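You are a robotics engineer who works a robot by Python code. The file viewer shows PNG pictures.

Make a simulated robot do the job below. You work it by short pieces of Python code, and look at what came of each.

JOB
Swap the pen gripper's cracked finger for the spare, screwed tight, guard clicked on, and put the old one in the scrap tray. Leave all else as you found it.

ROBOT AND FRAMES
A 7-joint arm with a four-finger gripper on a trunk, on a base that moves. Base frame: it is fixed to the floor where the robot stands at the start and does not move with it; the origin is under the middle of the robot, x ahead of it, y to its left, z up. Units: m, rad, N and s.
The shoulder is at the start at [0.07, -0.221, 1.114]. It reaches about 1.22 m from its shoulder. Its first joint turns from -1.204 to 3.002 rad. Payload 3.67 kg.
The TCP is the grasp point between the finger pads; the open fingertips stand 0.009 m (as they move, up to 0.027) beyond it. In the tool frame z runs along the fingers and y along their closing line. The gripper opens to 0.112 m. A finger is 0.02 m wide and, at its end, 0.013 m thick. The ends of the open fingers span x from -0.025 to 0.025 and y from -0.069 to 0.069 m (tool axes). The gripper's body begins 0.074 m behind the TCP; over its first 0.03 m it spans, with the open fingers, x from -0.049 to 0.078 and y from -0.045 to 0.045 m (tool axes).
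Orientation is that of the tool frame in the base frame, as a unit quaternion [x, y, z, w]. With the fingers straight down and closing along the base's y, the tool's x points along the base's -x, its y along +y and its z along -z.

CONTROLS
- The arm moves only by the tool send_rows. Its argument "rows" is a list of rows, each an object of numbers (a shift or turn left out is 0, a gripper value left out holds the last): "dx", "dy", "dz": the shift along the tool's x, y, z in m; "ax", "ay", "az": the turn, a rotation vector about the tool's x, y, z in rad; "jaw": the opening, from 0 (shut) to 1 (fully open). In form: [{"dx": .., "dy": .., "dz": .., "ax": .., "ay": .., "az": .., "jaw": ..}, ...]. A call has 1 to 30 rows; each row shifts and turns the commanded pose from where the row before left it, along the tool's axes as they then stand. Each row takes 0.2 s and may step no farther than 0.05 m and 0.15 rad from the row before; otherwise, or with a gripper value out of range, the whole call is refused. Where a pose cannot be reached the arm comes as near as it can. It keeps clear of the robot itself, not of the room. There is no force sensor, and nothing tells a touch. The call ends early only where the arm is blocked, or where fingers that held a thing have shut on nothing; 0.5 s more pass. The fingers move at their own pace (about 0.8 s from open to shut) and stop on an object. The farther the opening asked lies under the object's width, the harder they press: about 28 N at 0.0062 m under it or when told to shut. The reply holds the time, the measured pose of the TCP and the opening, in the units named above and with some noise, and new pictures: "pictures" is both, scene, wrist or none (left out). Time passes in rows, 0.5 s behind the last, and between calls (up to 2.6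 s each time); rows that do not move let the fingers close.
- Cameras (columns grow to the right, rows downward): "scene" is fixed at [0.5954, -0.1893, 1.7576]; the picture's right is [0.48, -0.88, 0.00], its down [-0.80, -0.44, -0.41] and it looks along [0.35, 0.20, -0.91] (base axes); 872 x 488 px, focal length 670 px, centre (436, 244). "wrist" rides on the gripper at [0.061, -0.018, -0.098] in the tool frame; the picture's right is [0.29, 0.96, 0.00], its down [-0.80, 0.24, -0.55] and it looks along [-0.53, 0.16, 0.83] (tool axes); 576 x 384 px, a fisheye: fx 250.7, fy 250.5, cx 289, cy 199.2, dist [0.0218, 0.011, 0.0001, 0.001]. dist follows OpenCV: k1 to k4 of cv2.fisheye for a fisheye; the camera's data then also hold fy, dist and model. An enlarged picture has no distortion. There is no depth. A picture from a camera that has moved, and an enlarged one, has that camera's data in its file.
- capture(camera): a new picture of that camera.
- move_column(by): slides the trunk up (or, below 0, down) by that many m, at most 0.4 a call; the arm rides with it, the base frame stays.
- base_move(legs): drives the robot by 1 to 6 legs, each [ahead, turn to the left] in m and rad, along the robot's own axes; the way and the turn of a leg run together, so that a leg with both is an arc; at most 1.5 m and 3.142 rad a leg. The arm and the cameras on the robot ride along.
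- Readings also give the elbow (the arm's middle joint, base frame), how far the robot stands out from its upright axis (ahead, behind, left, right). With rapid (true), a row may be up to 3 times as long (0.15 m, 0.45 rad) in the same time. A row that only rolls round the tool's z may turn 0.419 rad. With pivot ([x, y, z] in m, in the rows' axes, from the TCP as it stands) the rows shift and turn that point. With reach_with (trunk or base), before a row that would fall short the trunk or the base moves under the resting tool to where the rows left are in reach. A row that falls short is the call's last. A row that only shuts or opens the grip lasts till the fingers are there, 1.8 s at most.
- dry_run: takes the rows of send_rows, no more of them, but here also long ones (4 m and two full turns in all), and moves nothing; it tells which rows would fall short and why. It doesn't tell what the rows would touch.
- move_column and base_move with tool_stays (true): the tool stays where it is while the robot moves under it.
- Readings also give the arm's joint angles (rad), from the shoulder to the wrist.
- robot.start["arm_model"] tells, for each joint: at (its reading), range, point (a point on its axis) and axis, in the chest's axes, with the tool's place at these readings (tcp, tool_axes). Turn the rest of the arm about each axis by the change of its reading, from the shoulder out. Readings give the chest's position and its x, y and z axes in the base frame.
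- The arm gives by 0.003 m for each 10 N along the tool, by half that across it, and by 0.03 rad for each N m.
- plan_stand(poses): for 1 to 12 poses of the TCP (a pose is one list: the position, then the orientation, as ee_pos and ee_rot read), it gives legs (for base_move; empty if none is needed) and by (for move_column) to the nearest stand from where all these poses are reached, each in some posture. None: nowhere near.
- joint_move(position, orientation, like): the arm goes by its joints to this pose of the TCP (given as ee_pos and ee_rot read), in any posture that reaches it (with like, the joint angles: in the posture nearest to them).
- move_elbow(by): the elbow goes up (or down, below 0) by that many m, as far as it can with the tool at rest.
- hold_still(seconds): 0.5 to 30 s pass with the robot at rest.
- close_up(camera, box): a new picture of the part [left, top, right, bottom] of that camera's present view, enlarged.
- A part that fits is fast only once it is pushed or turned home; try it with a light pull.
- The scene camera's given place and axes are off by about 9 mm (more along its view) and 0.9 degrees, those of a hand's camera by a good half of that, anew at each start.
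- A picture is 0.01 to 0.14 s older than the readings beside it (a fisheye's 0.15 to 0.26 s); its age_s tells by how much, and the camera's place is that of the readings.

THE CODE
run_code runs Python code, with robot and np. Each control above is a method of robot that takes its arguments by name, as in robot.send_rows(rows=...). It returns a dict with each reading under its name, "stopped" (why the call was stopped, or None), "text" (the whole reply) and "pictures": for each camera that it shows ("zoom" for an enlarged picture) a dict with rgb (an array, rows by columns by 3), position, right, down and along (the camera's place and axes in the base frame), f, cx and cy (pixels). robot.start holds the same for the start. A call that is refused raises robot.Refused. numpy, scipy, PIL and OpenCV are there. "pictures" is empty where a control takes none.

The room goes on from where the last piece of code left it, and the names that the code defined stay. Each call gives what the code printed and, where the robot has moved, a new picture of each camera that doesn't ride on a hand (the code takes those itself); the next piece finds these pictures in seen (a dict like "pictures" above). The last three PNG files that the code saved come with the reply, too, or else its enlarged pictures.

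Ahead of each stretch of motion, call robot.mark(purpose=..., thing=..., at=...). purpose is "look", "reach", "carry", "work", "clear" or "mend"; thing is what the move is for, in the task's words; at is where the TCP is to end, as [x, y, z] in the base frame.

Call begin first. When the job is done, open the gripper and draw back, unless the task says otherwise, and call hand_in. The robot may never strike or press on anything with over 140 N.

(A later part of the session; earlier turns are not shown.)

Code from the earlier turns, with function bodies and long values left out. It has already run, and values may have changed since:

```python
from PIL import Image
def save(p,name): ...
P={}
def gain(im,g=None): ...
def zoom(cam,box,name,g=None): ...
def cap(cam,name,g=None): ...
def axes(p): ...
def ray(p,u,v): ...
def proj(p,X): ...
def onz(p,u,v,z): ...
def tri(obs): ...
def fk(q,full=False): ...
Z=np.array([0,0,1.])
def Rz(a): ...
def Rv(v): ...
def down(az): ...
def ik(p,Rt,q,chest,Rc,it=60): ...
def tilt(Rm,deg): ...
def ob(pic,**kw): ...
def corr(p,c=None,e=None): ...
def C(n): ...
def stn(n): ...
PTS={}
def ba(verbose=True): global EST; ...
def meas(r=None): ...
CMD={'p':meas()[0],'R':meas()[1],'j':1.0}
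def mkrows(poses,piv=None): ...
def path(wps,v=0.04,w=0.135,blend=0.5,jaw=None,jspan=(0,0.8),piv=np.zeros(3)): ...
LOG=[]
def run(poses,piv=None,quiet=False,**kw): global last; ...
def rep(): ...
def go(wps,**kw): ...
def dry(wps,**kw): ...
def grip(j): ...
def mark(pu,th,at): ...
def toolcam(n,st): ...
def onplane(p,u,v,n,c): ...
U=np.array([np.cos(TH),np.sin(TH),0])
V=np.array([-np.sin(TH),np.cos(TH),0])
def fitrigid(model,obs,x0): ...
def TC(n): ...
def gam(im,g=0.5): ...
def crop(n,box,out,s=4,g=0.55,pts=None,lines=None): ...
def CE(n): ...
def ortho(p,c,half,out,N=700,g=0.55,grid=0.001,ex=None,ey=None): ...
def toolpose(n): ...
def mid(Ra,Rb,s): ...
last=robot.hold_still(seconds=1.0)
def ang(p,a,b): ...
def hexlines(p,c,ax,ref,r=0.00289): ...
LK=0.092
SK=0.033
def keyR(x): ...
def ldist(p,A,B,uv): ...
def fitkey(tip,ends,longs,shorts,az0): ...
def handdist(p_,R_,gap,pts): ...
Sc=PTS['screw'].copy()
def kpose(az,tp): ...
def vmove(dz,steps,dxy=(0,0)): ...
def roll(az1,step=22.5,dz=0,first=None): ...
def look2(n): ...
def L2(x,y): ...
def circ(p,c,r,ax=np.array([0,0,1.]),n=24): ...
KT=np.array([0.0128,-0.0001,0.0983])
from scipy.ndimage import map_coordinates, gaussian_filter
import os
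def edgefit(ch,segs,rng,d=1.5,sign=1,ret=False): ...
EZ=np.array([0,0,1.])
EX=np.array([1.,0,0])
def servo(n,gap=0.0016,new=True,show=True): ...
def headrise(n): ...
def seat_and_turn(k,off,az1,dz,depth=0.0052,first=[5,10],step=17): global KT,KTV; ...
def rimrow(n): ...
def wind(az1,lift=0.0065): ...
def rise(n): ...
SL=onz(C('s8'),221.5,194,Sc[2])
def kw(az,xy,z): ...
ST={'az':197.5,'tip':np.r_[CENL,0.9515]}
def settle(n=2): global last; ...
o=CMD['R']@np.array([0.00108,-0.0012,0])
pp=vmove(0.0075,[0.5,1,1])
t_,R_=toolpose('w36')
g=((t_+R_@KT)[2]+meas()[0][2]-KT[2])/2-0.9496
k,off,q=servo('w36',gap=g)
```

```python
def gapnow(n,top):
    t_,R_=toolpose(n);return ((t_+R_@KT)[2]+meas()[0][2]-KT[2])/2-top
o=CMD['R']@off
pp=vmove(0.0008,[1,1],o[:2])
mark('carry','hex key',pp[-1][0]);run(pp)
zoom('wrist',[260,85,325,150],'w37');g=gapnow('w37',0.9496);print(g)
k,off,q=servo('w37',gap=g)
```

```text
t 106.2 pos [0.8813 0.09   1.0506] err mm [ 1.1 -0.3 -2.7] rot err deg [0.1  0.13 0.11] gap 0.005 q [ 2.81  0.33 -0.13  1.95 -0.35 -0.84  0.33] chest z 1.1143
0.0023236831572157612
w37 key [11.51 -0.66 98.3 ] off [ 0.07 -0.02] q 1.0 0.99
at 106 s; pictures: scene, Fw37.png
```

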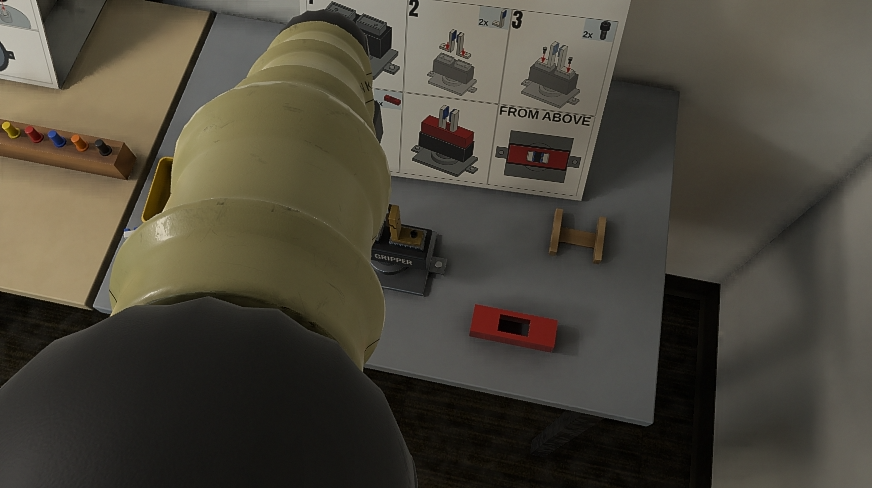

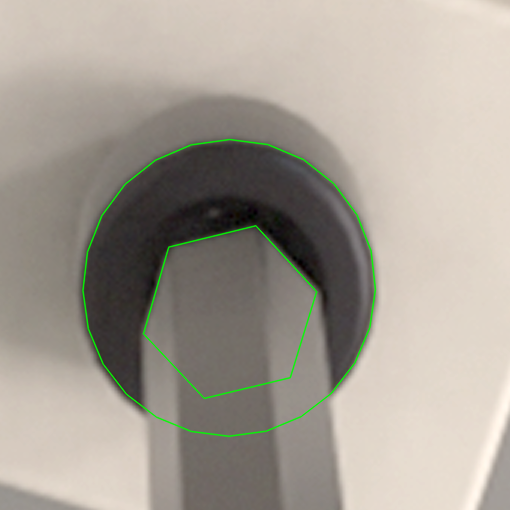

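```python
CMD['p']=CMD['p']+[0.0007,0.0005,-0.003];ST['tip']=CMD['p']+CMD['R']@KT
pp=vmove(-0.0058,[0.35,0.7,1])
mark('carry','hex key',pp[-1][0]);run(pp);look2('38');print(gapnow('w38',0.9496))
```

```text
t 106.9 pos [0.8813 0.09   1.0487] err mm [ 0.4 -0.8  4.2] rot err deg [0.17 0.37 0.11] gap 0.005 q [ 2.81  0.33 -0.13  1.95 -0.35 -0.84  0.32] chest z 1.1145
0.0006771596828838433
at 107 s; pictures: scene, L38.png
```

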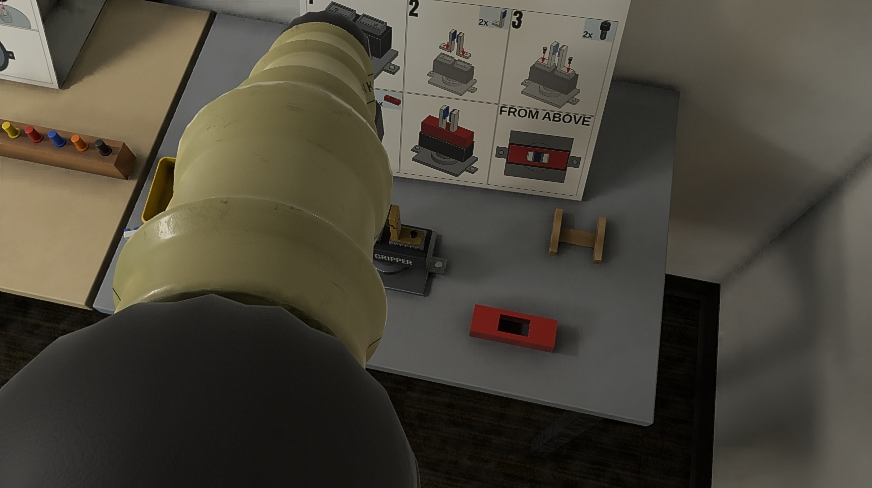

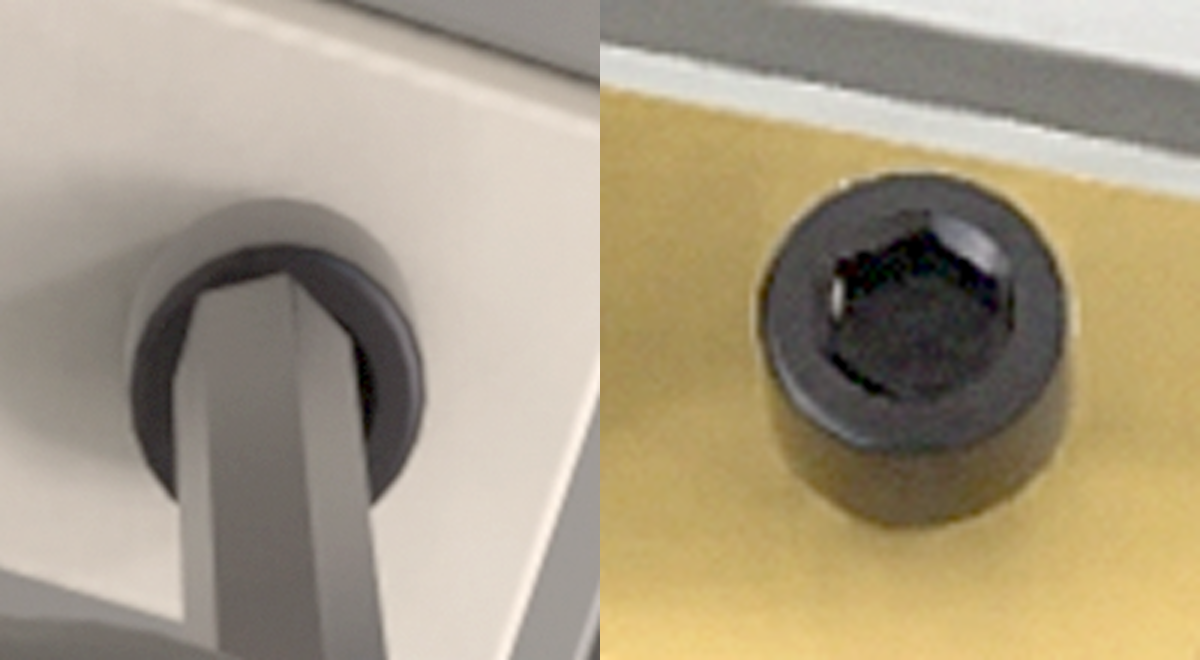

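```python
k,off,q=servo('w38',gap=0,new=False,show=False)
o=CMD['R']@off
pp=vmove(0.0058,[0.6,1])+vmove(0,[1],o[:2])
mark('mend','hex key',pp[-1][0]);run(pp)
def wait(s=0.6):
    global last
    last=robot.hold_still(seconds=s);rep()
wait()
zoom('wrist',[260,85,325,150],'w39');g=gapnow('w39',0.9498);print(g)
k,off,q=servo('w39',gap=g)
```

```text
w38 key [11.5  -0.63 98.3 ] off [-0.91  0.87] q 1.0 0.99
t 107.9 pos [0.8824 0.0909 1.0495] err mm [ 0.9 -1.  -0.8] rot err deg [0.08 0.24 0.11] gap 0.005 q [ 2.81  0.33 -0.13  1.94 -0.35 -0.84  0.32] chest z 1.1143
t 108.5 pos [0.8823 0.091  1.0498] err mm [ 0.8 -0.9 -0.5] rot err deg [0.11 0.02 0.22] gap 0.005 q [ 2.81  0.33 -0.13  1.94 -0.35 -0.84  0.32] chest z 1.1143
0.00178029305901517
w39 key [11.51 -0.67 98.3 ] off [0.9  0.26] q 1.0 0.99
at 108 s; pictures: scene, Fw39.png
```

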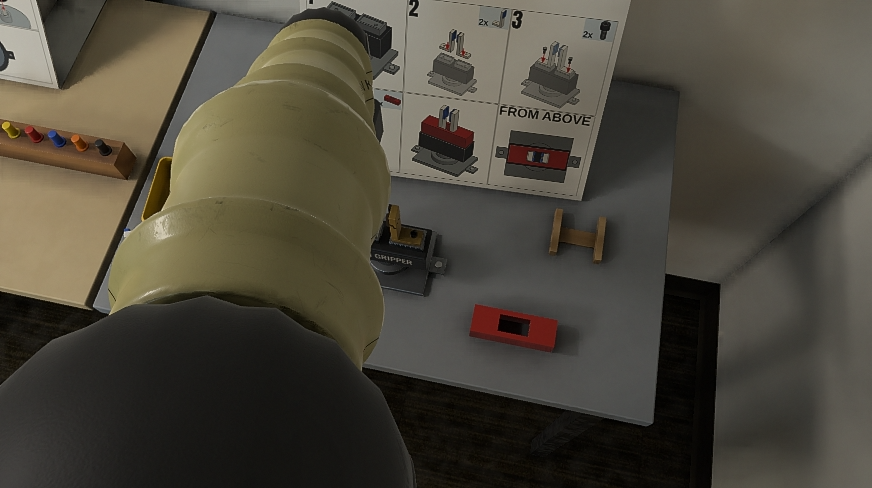

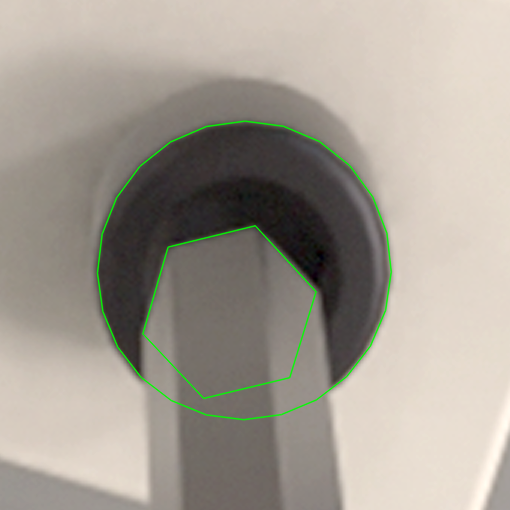

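```python
pp=vmove(-0.0012,[1])
mark('carry','hex key',pp[-1][0]);run(pp);wait()
zoom('wrist',[260,85,325,150],'w40');g=gapnow('w40',0.9498);print(g)
k,off,q=servo('w40',gap=g)
for c,l in LOG[-6:]:print(l['joint angles'],l['chest position'],l['chest axes'][2])
```

```text
t 109.2 pos [0.8809 0.0915 1.0495] err mm [-0.6 -0.4  0.4] rot err deg [0.23 0.03 0.22] gap 0.005 q [ 2.81  0.33 -0.13  1.95 -0.35 -0.84  0.32] chest z 1.1143
t 109.8 pos [0.8809 0.0915 1.0494] err mm [-0.6 -0.4  0.3] rot err deg [0.11 0.02 0.22] gap 0.005 q [ 2.81  0.33 -0.13  1.95 -0.35 -0.84  0.32] chest z 1.1143
0.001445790868096486
w40 key [11.51 -0.66 98.3 ] off [0.05 0.3 ] q 1.0 0.99
[2.805, 0.33, -0.127, 1.948, -0.356, -0.833, 0.33] [0.121, 0.0388, 1.1146] [-0.0005, -0.0003, 1.0]
[2.808, 0.33, -0.127, 1.948, -0.354, -0.84, 0.328] [0.1218, 0.0382, 1.1141] [0.0004, -0.0003, 1.0]
[2.81, 0.33, -0.129, 1.948, -0.354, -0.841, 0.326] [0.1216, 0.0382, 1.1143] [0.0003, -0.0003, 1.0]
[2.806, 0.332, -0.131, 1.948, -0.354, -0.84, 0.325] [0.1213, 0.0383, 1.1145] [-0.0001, -0.0003, 1.0]
[2.808, 0.328, -0.129, 1.944, -0.353, -0.845, 0.325] [0.1219, 0.0383, 1.1143] [0.0006, -0.0002, 1.0]
[2.808, 0.328, -0.129, 1.946, -0.353, -0.84, 0.325] [0.1218, 0.0383, 1.1143] [0.0004, -0.0003, 1.0]
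at 110 s; pictures: scene, Fw40.png
```

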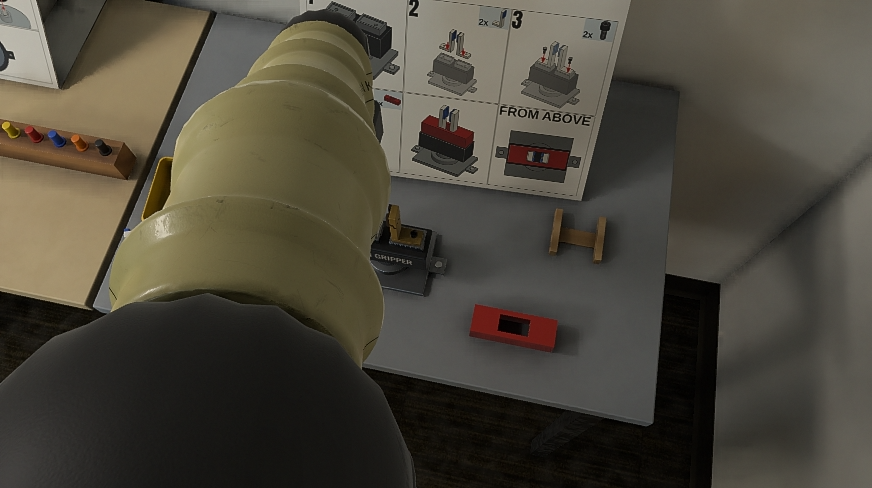

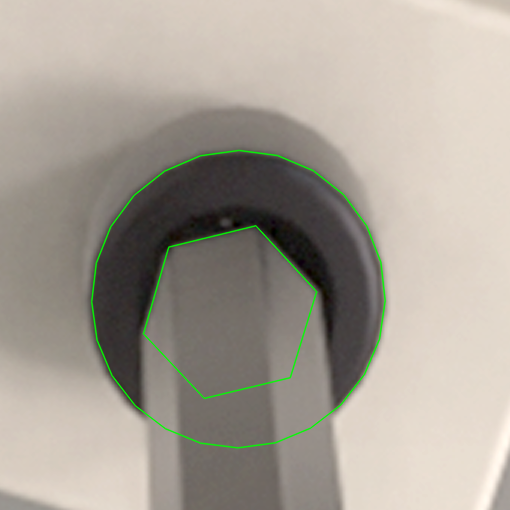

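```python
o=CMD['R']@np.array([0,0.0004,0])
pp=vmove(-0.0008,[1],o[:2])+vmove(-0.0047,[0.25,0.6,1])
mark('carry','hex key',pp[-1][0]);run(pp);wait(0.5);look2('41');print(gapnow('w41',0.9498))
```

```text
t 110.8 pos [0.8821 0.0921 1.044 ] err mm [ 0.7 -0.2  0.4] rot err deg [-0.17  0.32  0.11] gap 0.005 q [ 2.8   0.33 -0.13  1.94 -0.35 -0.84  0.32] chest z 1.1144
t 111.3 pos [0.8821 0.0922 1.044 ] err mm [ 0.7 -0.1  0.4] rot err deg [-0.17  0.32  0.11] gap 0.005 q [ 2.8   0.33 -0.13  1.94 -0.35 -0.84  0.32] chest z 1.1143
-0.003452475004842248
at 111 s; pictures: scene, L41.png
```

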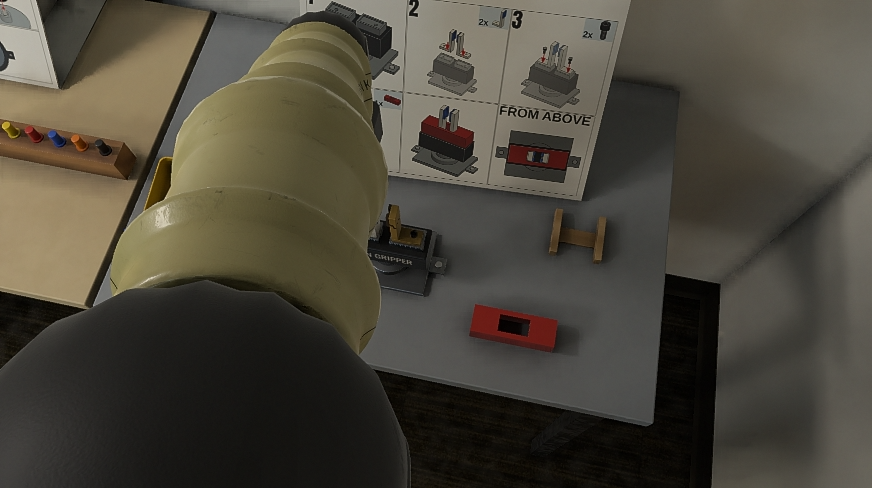

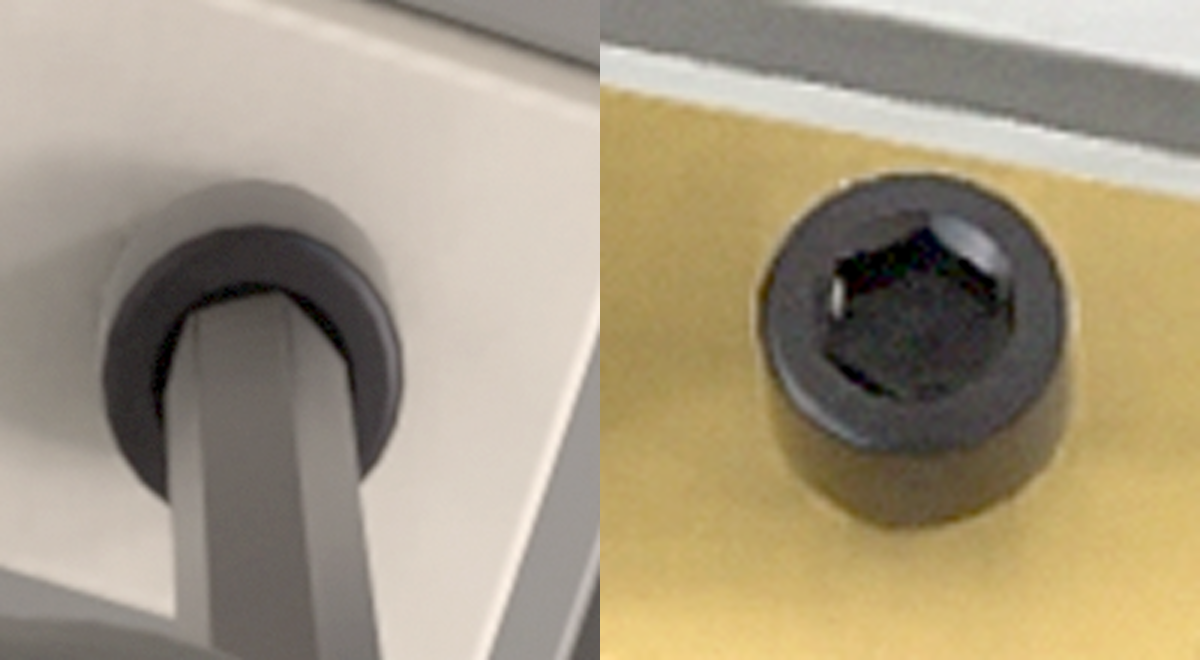

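```python
PARK=(dict(CMD),meas())
mark('clear','hex key',CMD['p']+0.035*Z)
run([(CMD['p'],CMD['R'],j) for j in (0.12,0.29)]);wait(0.6)
zoom('wrist',[205,80,385,280],'w42');
```

```text
t 112.3 pos [0.8827 0.0929 1.0426] err mm [ 1.3  0.6 -1. ] rot err deg [-0.13  0.1   0.22] gap 0.0327 q [ 2.8   0.33 -0.13  1.95 -0.35 -0.83  0.33] chest z 1.1143
t 112.9 pos [0.8827 0.0929 1.0426] err mm [ 1.3  0.6 -1. ] rot err deg [-0.13  0.1   0.11] gap 0.0327 q [ 2.8   0.33 -0.13  1.95 -0.35 -0.83  0.33] chest z 1.1143
at 113 s; pictures: scene, w42.png
```

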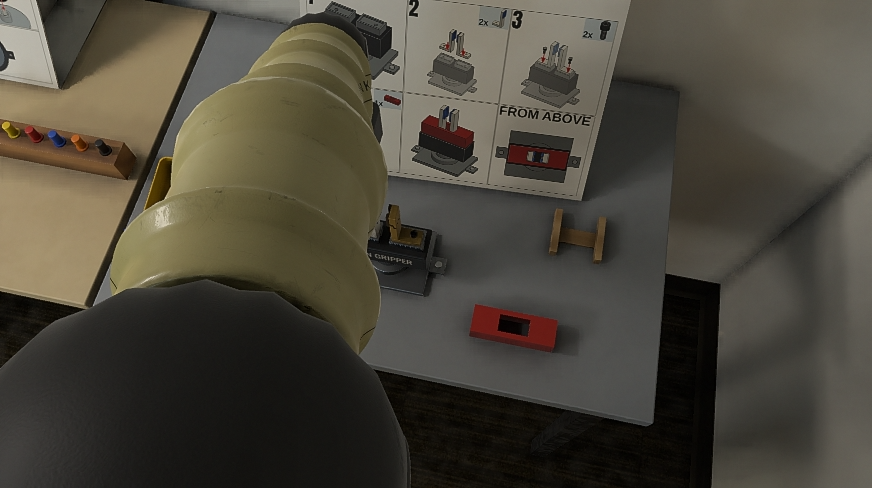

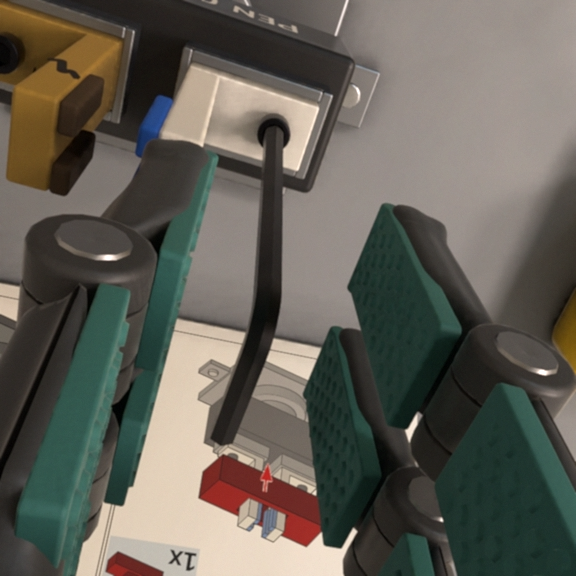

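```python
CMD['p']=CMD['p']+[0.0007,0.0002,-0.0005]
Sh=onz(C('s41'),390+(915-600)/6,215+311/6,0.9536)+(Sc-onz(C('s8'),543.5,256.5,Sc[2]));print(Sh)
RS=down(127.5);SX=np.array([0.016,0,0.02])
pS=Sh-RS@SX;print(pS)
w=[(CMD['p']+0.04*Z,None),(np.r_[pS[:2]+0.01*V[:2],1.08],down(140)),(np.r_[pS[:2],1.045],RS),(pS+0.012*Z,RS)]
pp=path(w,v=0.02,blend=0.45,jaw=0.19,jspan=(0.3,0.8))
Kp=keyR([np.radians(-1.5),np.radians(5),np.radians(17.5)]);tl=SL-0.0034*Z
keypts=np.array([tl+Kp[:,2]*s for s in np.linspace(0,LK,24)]+[tl+LK*Kp[:,2]+Kp[:,0]*s for s in np.linspace(0,SK,10)])
uprights=np.array([Sc*[1,1,0]+V*v_+U*u_+Z*z_ for v_ in (0.0193,0.028,0.048,0.057) for u_ in (-0.0095,0,0.0095) for z_ in np.linspace(0.944,1.0075,12)])
print([(round(float(handdist(a,b,0.03,keypts)),3),round(float(handdist(a,b,0.021,uprights)),3)) for a,b,_ in pp])
mark('reach','screw',pS);run(pp);wait(0.5)
zoom('wrist',[235,100,355,220],'w43');zoom('scene',[330,160,460,275],'s43');
```

```text
[0.8929 0.0156 0.9536]
[0.9026 0.0029 0.9736]
[(0.014, 0.019), (0.016, 0.037), (0.019, 0.047), (0.017, 0.047), (0.016, 0.047), (0.016, 0.046), (0.017, 0.046), (0.021, 0.045), (0.029, 0.045), (0.039, 0.044), (0.045, 0.033), (0.052, 0.016), (0.052, 0.004), (0.05, 0.004), (0.032, 0.003), (0.022, 0.003)]
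t 116.6 pos [0.8998 0.0022 0.987 ] err mm [-2.8 -0.7  1.4] rot err deg [-0.15 -0.05  0.14] gap 0.0209 q [ 2.7   0.19 -0.42  1.98  0.02 -0.68  1.07] chest z 1.1145
t 117.1 pos [0.8998 0.0023 0.9872] err mm [-2.8 -0.6  1.6] rot err deg [-0.15 -0.05  0.14] gap 0.0209 q [ 2.7   0.19 -0.42  1.98  0.02 -0.68  1.07] chest z 1.1144
at 117 s; pictures: scene, w43.png, s43.png
```

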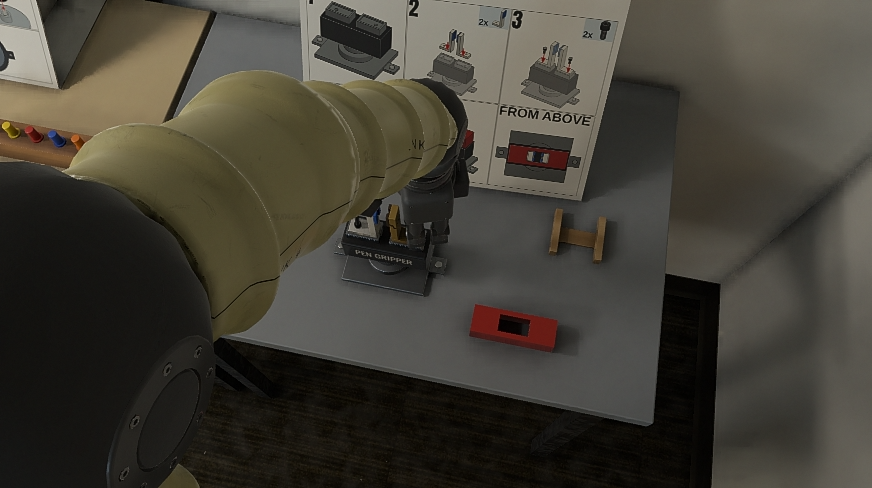

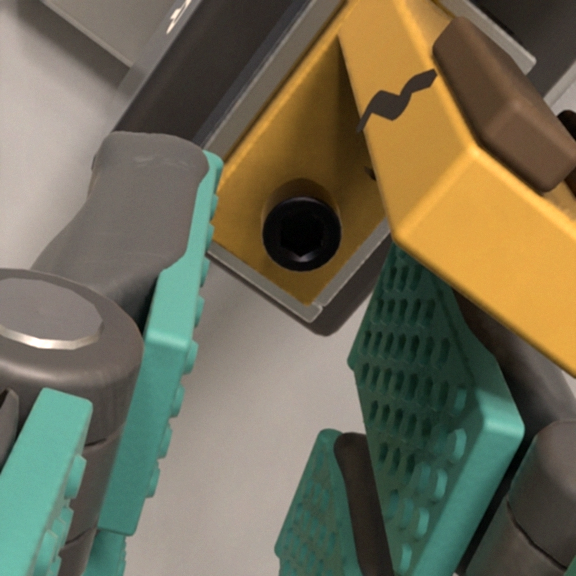

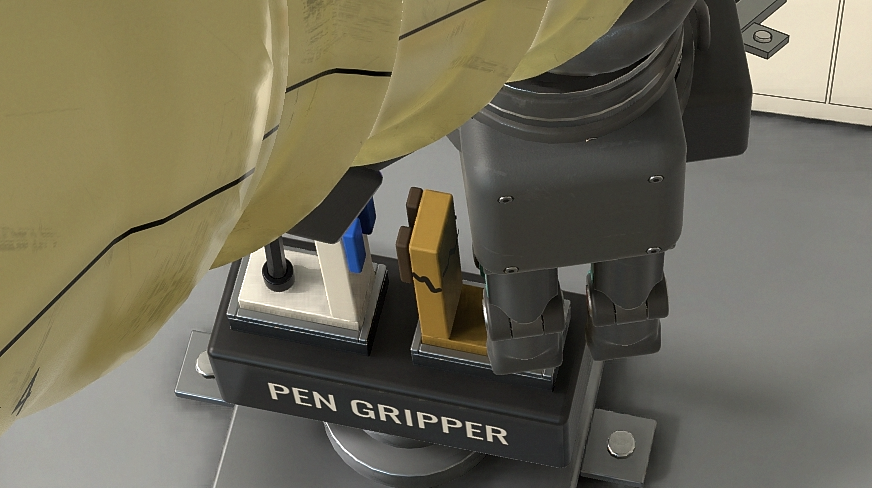

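```python
def here(n):
    t_,R_=toolpose(n);return (t_+meas()[0])/2
h=here('w43');print(h,h-CMD['p'])
s=onplane(TC('w43'),302,234,EZ,h[2]-0.9536);print(s, onplane(TC('w43'),222,159,EX,0.0243),onplane(TC('w43'),349,362,EX,0.0048))
d=CMD['R']@(s-np.array([0.016,-0.0002,0.02]));print(d)
assert np.linalg.norm(d[:2])<0.004
mark('reach','screw',pS)
p0=CMD['p'].copy()
run([(p0+d*[0.8,0.8,0.25],RS,None),(p0+d*[1,1,0.65],RS,None),(p0+d,RS,None)]);wait(0.5)
zoom('wrist',[235,100,355,220],'w44');zoom('scene',[330,160,460,275],'s44');print(here('w44'))
```

```text
[0.9004 0.0025 0.9873] [-0.0022 -0.0004  0.0017]
[0.0159 0.0015 0.0337] [ 0.0243 -0.0108  0.0266] [0.0048 0.0108 0.0256]
[ 0.0014  0.0009 -0.0137]
t 117.9 pos [0.9034 0.0039 0.9715] err mm [-0.7  0.1 -0.4] rot err deg [-0.21  0.1   0.14] gap 0.0209 q [ 2.68  0.2  -0.42  1.98  0.02 -0.66  1.06] chest z 1.1144
t 118.4 pos [0.9031 0.0039 0.972 ] err mm [-1.   0.1  0.1] rot err deg [-0.15 -0.05  0.14] gap 0.0209 q [ 2.68  0.2  -0.42  1.98  0.02 -0.66  1.06] chest z 1.1144
[0.9029 0.0039 0.9722]
at 118 s; pictures: scene, w44.png, s44.png
```

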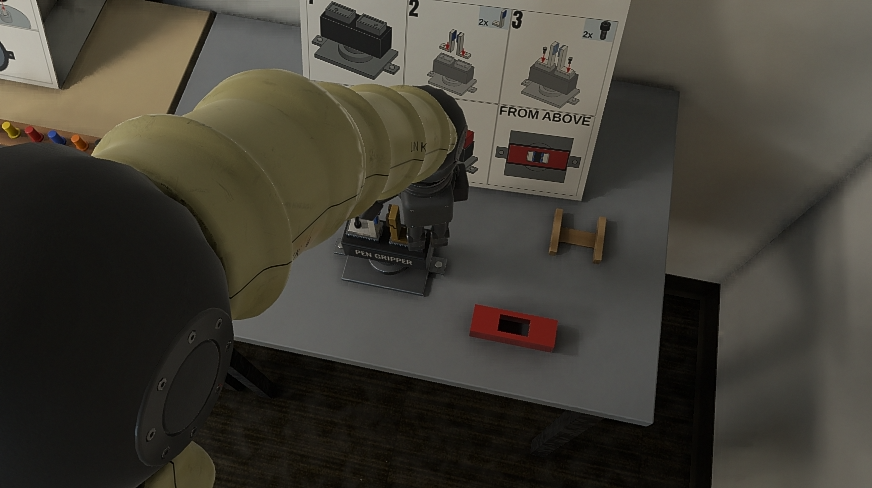

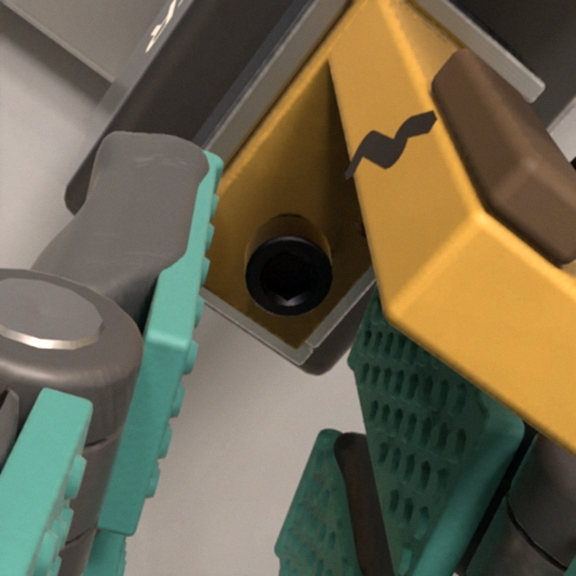

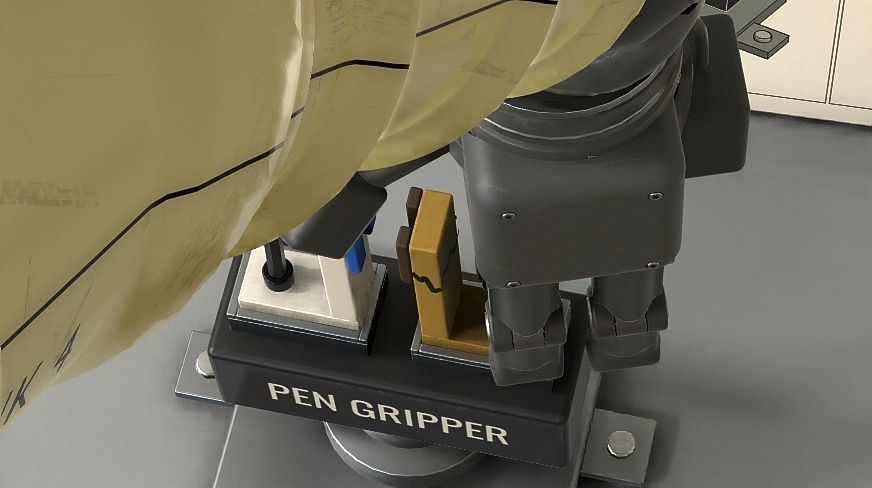

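```python
s=onplane(TC('w44'),288.5,276,EZ,0.9721-0.9536);print(s)
assert abs(s[1])<0.0012
mark('reach','screw',CMD['p'])
p1=CMD['p']+CMD['R']@np.array([0,s[1]+0.0002,0])
run([(p1,RS,0.13),(p1,RS,0.0)]);wait(0.5);zoom('wrist',[235,100,355,220],'w45');print(here('w45'))
mark('carry','screw',p1+0.014*Z)
go([(p1+0.014*Z,None)],v=0.004);wait(0.5)
zoom('wrist',[235,100,355,220],'w46');zoom('scene',[372,195,454,265],'s46');
```

```text
[ 0.0165 -0.0008  0.0185]
t 119.4 pos [0.9039 0.0026 0.9738] err mm [ 0.3 -0.8  1.9] rot err deg [-0.1   0.05  0.14] gap 0.0097 q [ 2.68  0.2  -0.42  1.99  0.02 -0.66  1.06] chest z 1.1144
t 119.9 pos [0.9039 0.0025 0.9738] err mm [ 0.3 -0.9  1.9] rot err deg [-0.15 -0.05  0.14] gap 0.0097 q [ 2.68  0.2  -0.42  1.99  0.02 -0.66  1.06] chest z 1.1144
[0.9027 0.0029 0.9736]
t 121.5 pos [0.9039 0.0031 0.986 ] err mm [ 0.3 -0.3  0.1] rot err deg [-0.15 -0.05  0.14] gap 0.0097 q [ 2.7   0.19 -0.42  1.98  0.02 -0.68  1.06] chest z 1.1144
t 122.0 pos [0.9038 0.0031 0.986 ] err mm [ 0.2 -0.3  0.1] rot err deg [-0.1   0.05  0.14] gap 0.0097 q [ 2.7   0.19 -0.42  1.98  0.02 -0.68  1.06] chest z 1.1144
at 122 s; pictures: scene, w45.png, w46.png, s46.png
```

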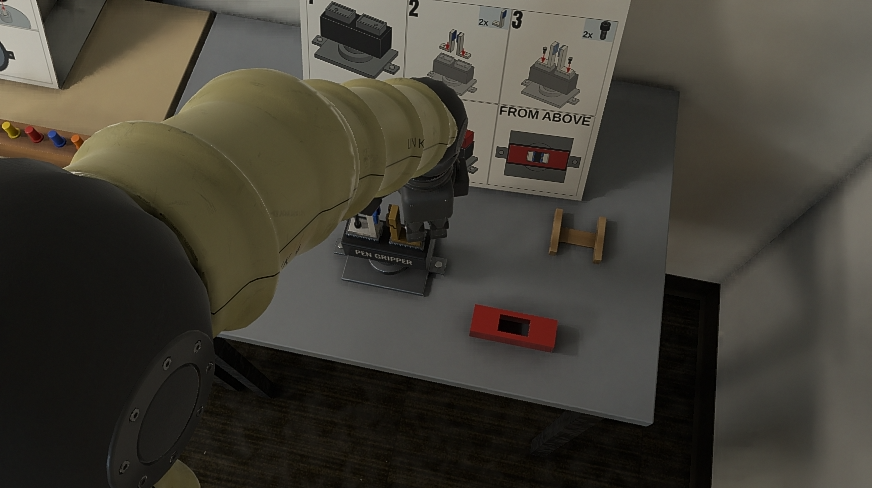

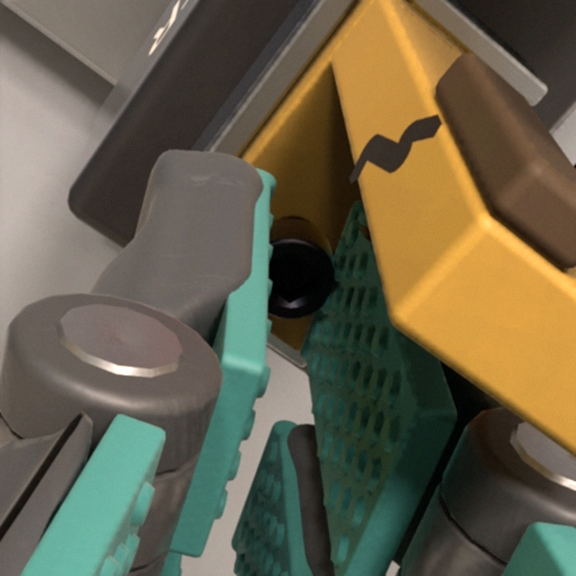

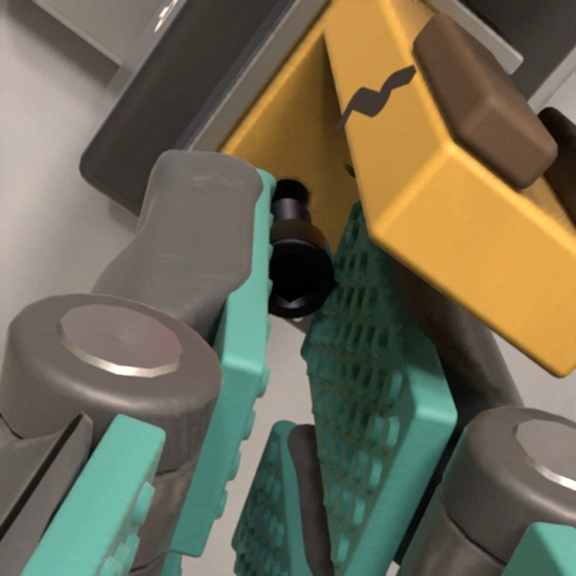

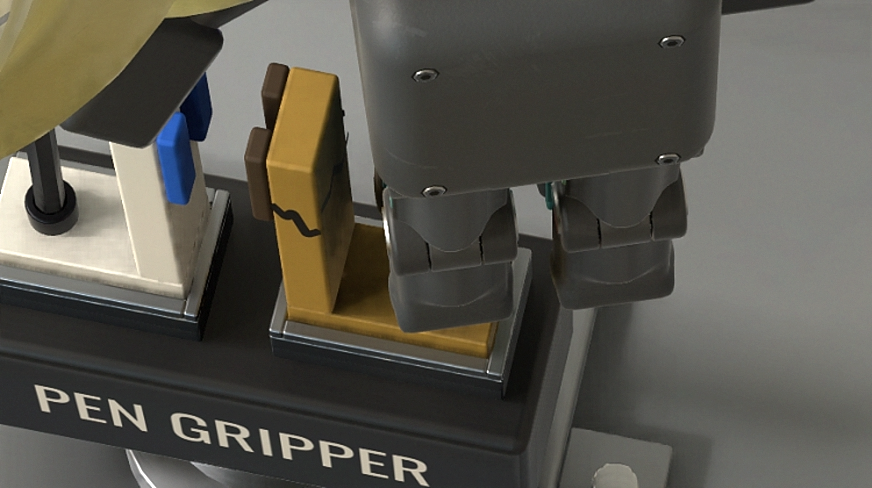

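```python
zoom('wrist',[265,115,330,180],'w46b')
H=PTS['sphole'].copy();upc=(PTS['spt1']+PTS['spt2'])/2;fe=(PTS['spf1']+PTS['spf2'])/2
print(H,np.degrees(np.arctan2(*(upc-fe)[[1,0]])),np.degrees(np.arctan2(*(PTS['spf1']-PTS['spf2'])[[1,0]]))-90)
STIP=np.array([0.0165,-0.0003,0.0375]);RH=down(63)
pH=H+0.012*Z-RH@STIP
a=CMD['p']+0.016*Z-0.004*V;b=a-0.10*U+0.01*V
w=[(a,None),(b,down(115)),(np.r_[pH[:2],0.985],RH),(pH,RH)]
pp=path(w,v=0.03,blend=0.5)
print([(round(float(handdist(a,b,0.01,keypts)),3),round(float(handdist(a,b,0.01,uprights)),3)) for a,b,_ in pp])
print(robot.dry_run(rows=mkrows(pp))['text'])
mark('carry','screw',pH);run(pp);wait(0.8)
zoom('wrist',[215,60,395,240],'w47w');zoom('wrist',[265,115,330,180],'w47');zoom('scene',[90,210,210,290],'s47');print(here('w47'))
```

```text
[0.7    0.3443 0.8589] 37.95277753224331 38.536105382269795
[(0.033, 0.004), (0.04, 0.003), (0.051, 0.011), (0.067, 0.035), (0.07, 0.044), (0.061, 0.044), (0.059, 0.045), (0.062, 0.049), (0.068, 0.062), (0.081, 0.082), (0.095, 0.106), (0.114, 0.126), (0.137, 0.149), (0.161, 0.175), (0.188, 0.201), (0.215, 0.229), (0.236, 0.249), (0.239, 0.25), (0.238, 0.249), (0.237, 0.249)]
every row is in reach
t 127.0 pos [0.6928 0.3277 0.9106] err mm [-0.  -1.7  2.2] rot err deg [-0.1  -0.06 -0.07] gap 0.0097 q [ 2.6  -0.24  0.09  2.07  0.31 -0.53  2.6 ] chest z 1.1146
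t 127.8 pos [0.6928 0.3277 0.9106] err mm [-0.  -1.7  2.2] rot err deg [-0.1  -0.06 -0.07] gap 0.0097 q [ 2.6  -0.24  0.09  2.07  0.31 -0.53  2.6 ] chest z 1.1146
[0.6921 0.3274 0.9104]
at 128 s; pictures: scene, w47w.png, w47.png, s47.png
```

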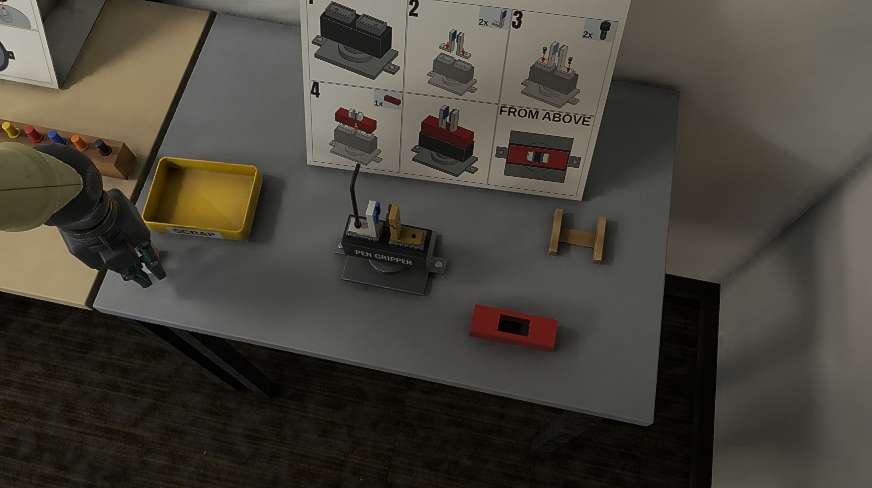

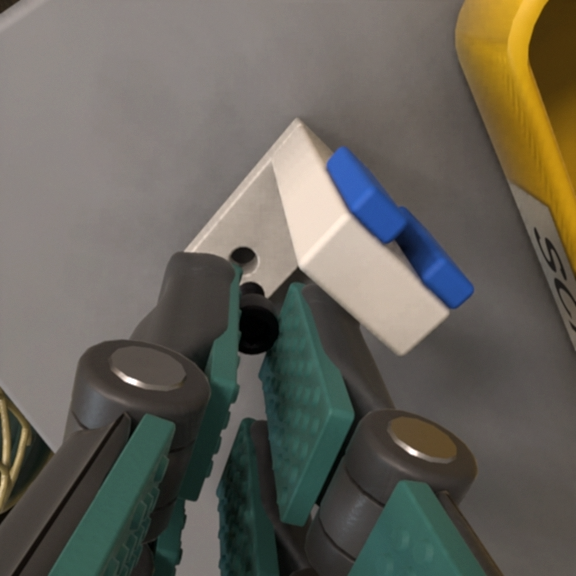

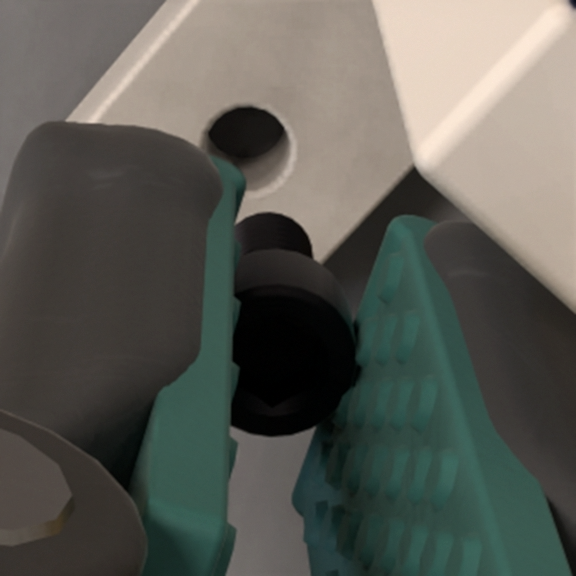

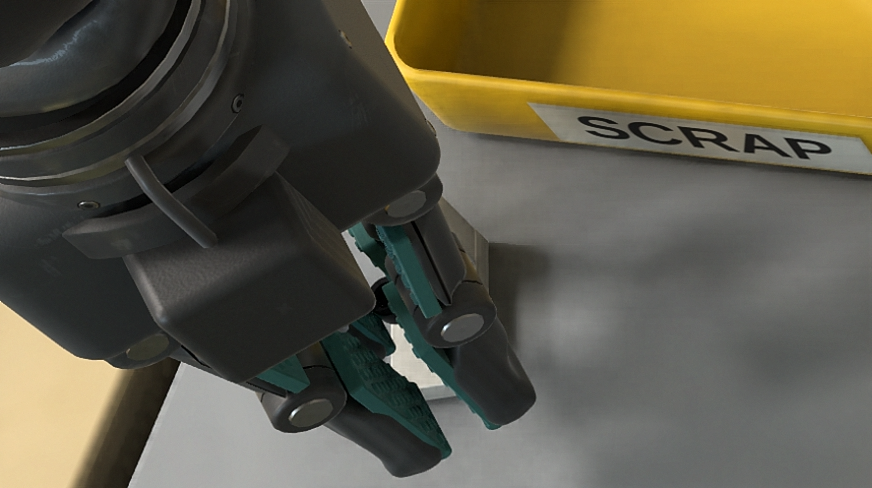

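```python
zoom('scene',[320,150,465,275],'s47k')
ob('w47',sphole=(248.5,149))
ob('w47w',spt1=(300,263),spt2=(400,355),spt3=(449,313))
ba(False);print(PTS['sphole'],PTS['screw'],PTS['spt1'])
def fitcirc(n,c0,r,rng=20,sel=lambda d:True,sign=1,chn=0):
    tc=TC(n);ch=gaussian_filter(np.log(P[n]['rgb'][...,chn].astype(float)+8),0.8);cu=proj(tc,c0)
    Cc=[e for e in circ(tc,c0,r,n=48) if sel(e[0]-cu)];s,q=edgefit(ch,Cc,rng,sign=sign)
    return onplane(tc,*(cu+s),EZ,c0[2]),q
tc=TC('w47');zh=here('w47')[2]-PTS['sphole'][2]
for r in (0.0028,0.0029,0.003): print(r,fitcirc('w47',onplane(tc,273,253,EZ,0.0375),r,8,lambda d:d[1]<-10 and d[0]>-30))
st,_=fitcirc('w47',onplane(tc,273,253,EZ,0.0375),0.003,8,lambda d:d[1]<-10 and d[0]>-30)
hc=onplane(tc,248.5,149,EZ,zh);hd=onplane(tc,279,360,EZ,0.0195);print(st,hd,hc,hc-st)
crop('w47',[180,80,380,450],'a',2.4,lines=circ(tc,hc,0.0033)+circ(tc,hc,0.004)+circ(tc,st,0.003)+circ(tc,hd,0.0049))
```

```text
{'scene': array([-0.0085, -0.0018,  0.0026, -0.0157,  0.0018, -0.0023]), 'wrist': array([ 0.0002, -0.004 , -0.0007, -0.0113,  0.004 ,  0.0029])} sd [0.0017 0.0019 0.0014 0.0021 0.0018 0.001  0.0003 0.0005 0.0007 0.0013 0.0012 0.0012]
rms 0.7531296229207706 [('gFL', 'w1grip', np.float64(2.1)), ('plFR', 'w0grip', np.float64(2.9)), ('plBR', 'w2grip', np.float64(2.2)), ('t8c', 's8h', np.float64(2.2))]
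[0.6989 0.344  0.8584] [0.8924 0.0161 0.949 ] [0.7082 0.3637 0.9216]
0.0028 (array([ 0.0162, -0.0001,  0.0375]), np.float64(0.9996784217366596))
0.0029 (array([ 0.0161, -0.0001,  0.0375]), np.float64(0.9998721011886209))
0.003 (array([ 0.016 , -0.    ,  0.0375]), np.float64(0.9998676600902785))
[ 0.016  -0.      0.0375] [0.0166 0.0001 0.0195] [ 0.0179 -0.0017  0.052 ] [ 0.002  -0.0016  0.0145]
at 128 s; pictures: s47k.png, a.png
```

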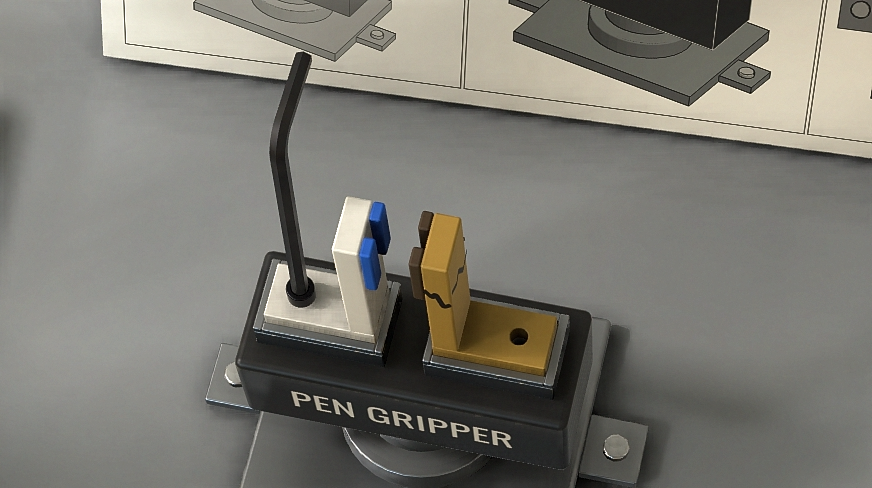

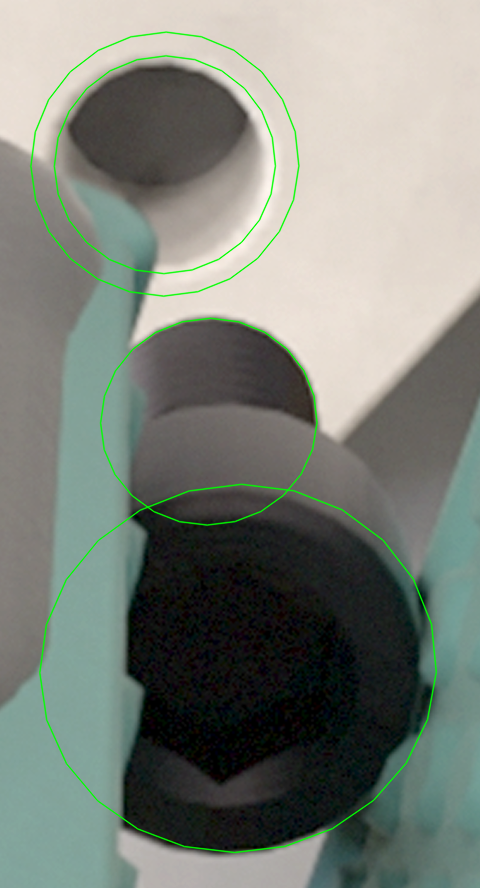

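```python
st,_=fitcirc('w47',onplane(tc,273,253,EZ,0.0368),0.00285,8,lambda d:d[1]<-10 and d[0]>-30);print(st)
d=CMD['R']@((hc-st)-[0,0,0.0045]);p0=CMD['p'].copy()
mark('carry','screw',p0+d)
run([(p0+d*[0.8,0.8,0.3],RH,None),(p0+d*[1,1,0.7],RH,None),(p0+d,RH,None)]);wait(0.6)
def holelook(n):
    zoom('wrist',[265,115,330,180],n);os.remove(n+'.png');tc=TC(n)
    zz=0.5*here(n)[2]+0.5*(CMD['p'][2]+0.0018)-PTS['sphole'][2]
    hc,q=fitcirc(n,np.r_[st[:2],zz],0.003,14,lambda d:d[1]<-18 and d[0]>-18)
    print('gap',zz-st[2],'off',(hc-st)[:2]*1e3,q)
    crop(n,[210,150,340,300],'F'+n,5,lines=circ(tc,np.r_[st[:2],zz],0.003))
    return hc-st
d=holelook('w48')
```

```text
[ 0.0164 -0.0002  0.0368]
t 128.7 pos [0.692  0.3308 0.8994] err mm [-0.2 -0.7  1.7] rot err deg [-0.1  -0.06 -0.07] gap 0.0097 q [ 2.58 -0.24  0.09  2.07  0.32 -0.51  2.6 ] chest z 1.1146
t 129.3 pos [0.6919 0.3307 0.8995] err mm [-0.3 -0.8  1.8] rot err deg [-0.1  -0.06 -0.07] gap 0.0097 q [ 2.58 -0.24  0.1   2.07  0.32 -0.51  2.6 ] chest z 1.1146
gap 0.0043776495118612035 off [-0.0245  0.1644] 0.9992696847334963
at 129 s; pictures: scene, Fw48.png
```

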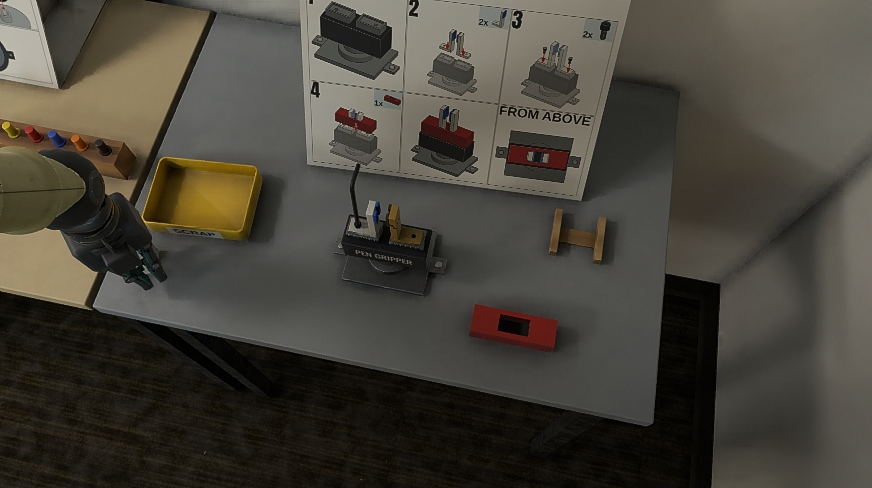

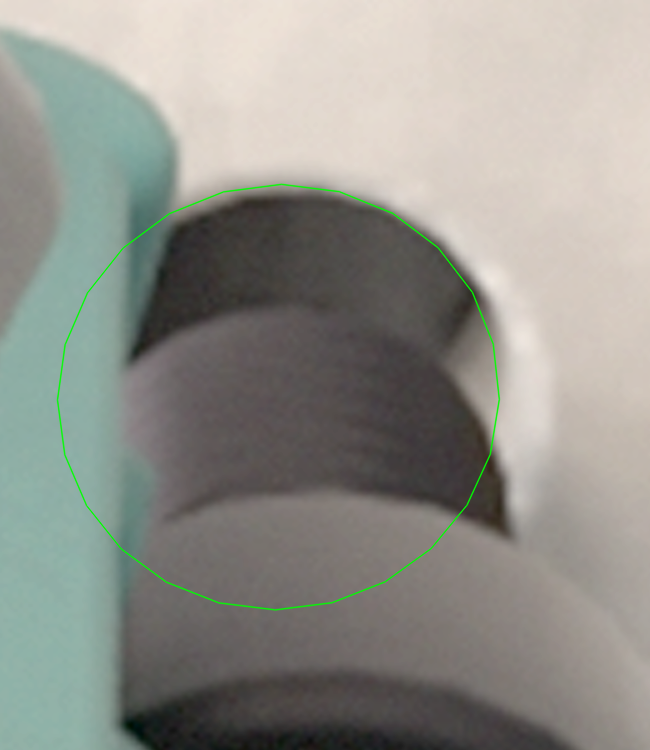

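```python
zoom('wrist',[215,60,395,240],'w48w')
d=CMD['R']@np.array([0,0.00017,0.0075]);p0=CMD['p'].copy()
mark('carry','screw',p0+d)
run([(p0+d*[1,1,0.3],RH,None)]+[(p0+d*[1,1,s],RH,None) for s in (0.55,0.78,1)]);wait(0.5)
zoom('wrist',[215,60,395,240],'w49w');zoom('wrist',[265,115,330,180],'w49');print(here('w49'))
```

```text
t 130.5 pos [0.6938 0.3306 0.8908] err mm [ 1.4 -0.8  0.6] rot err deg [-0.1  -0.06 -0.07] gap 0.0097 q [ 2.57 -0.24  0.09  2.07  0.32 -0.5   2.6 ] chest z 1.1146
t 131.0 pos [0.6937 0.3305 0.891 ] err mm [ 1.3 -0.9  0.8] rot err deg [-0.1  -0.06 -0.07] gap 0.0097 q [ 2.57 -0.24  0.09  2.07  0.32 -0.5   2.6 ] chest z 1.1146
[0.6922 0.3301 0.8905]
at 131 s; pictures: scene, w48w.png, w49w.png, w49.png
```

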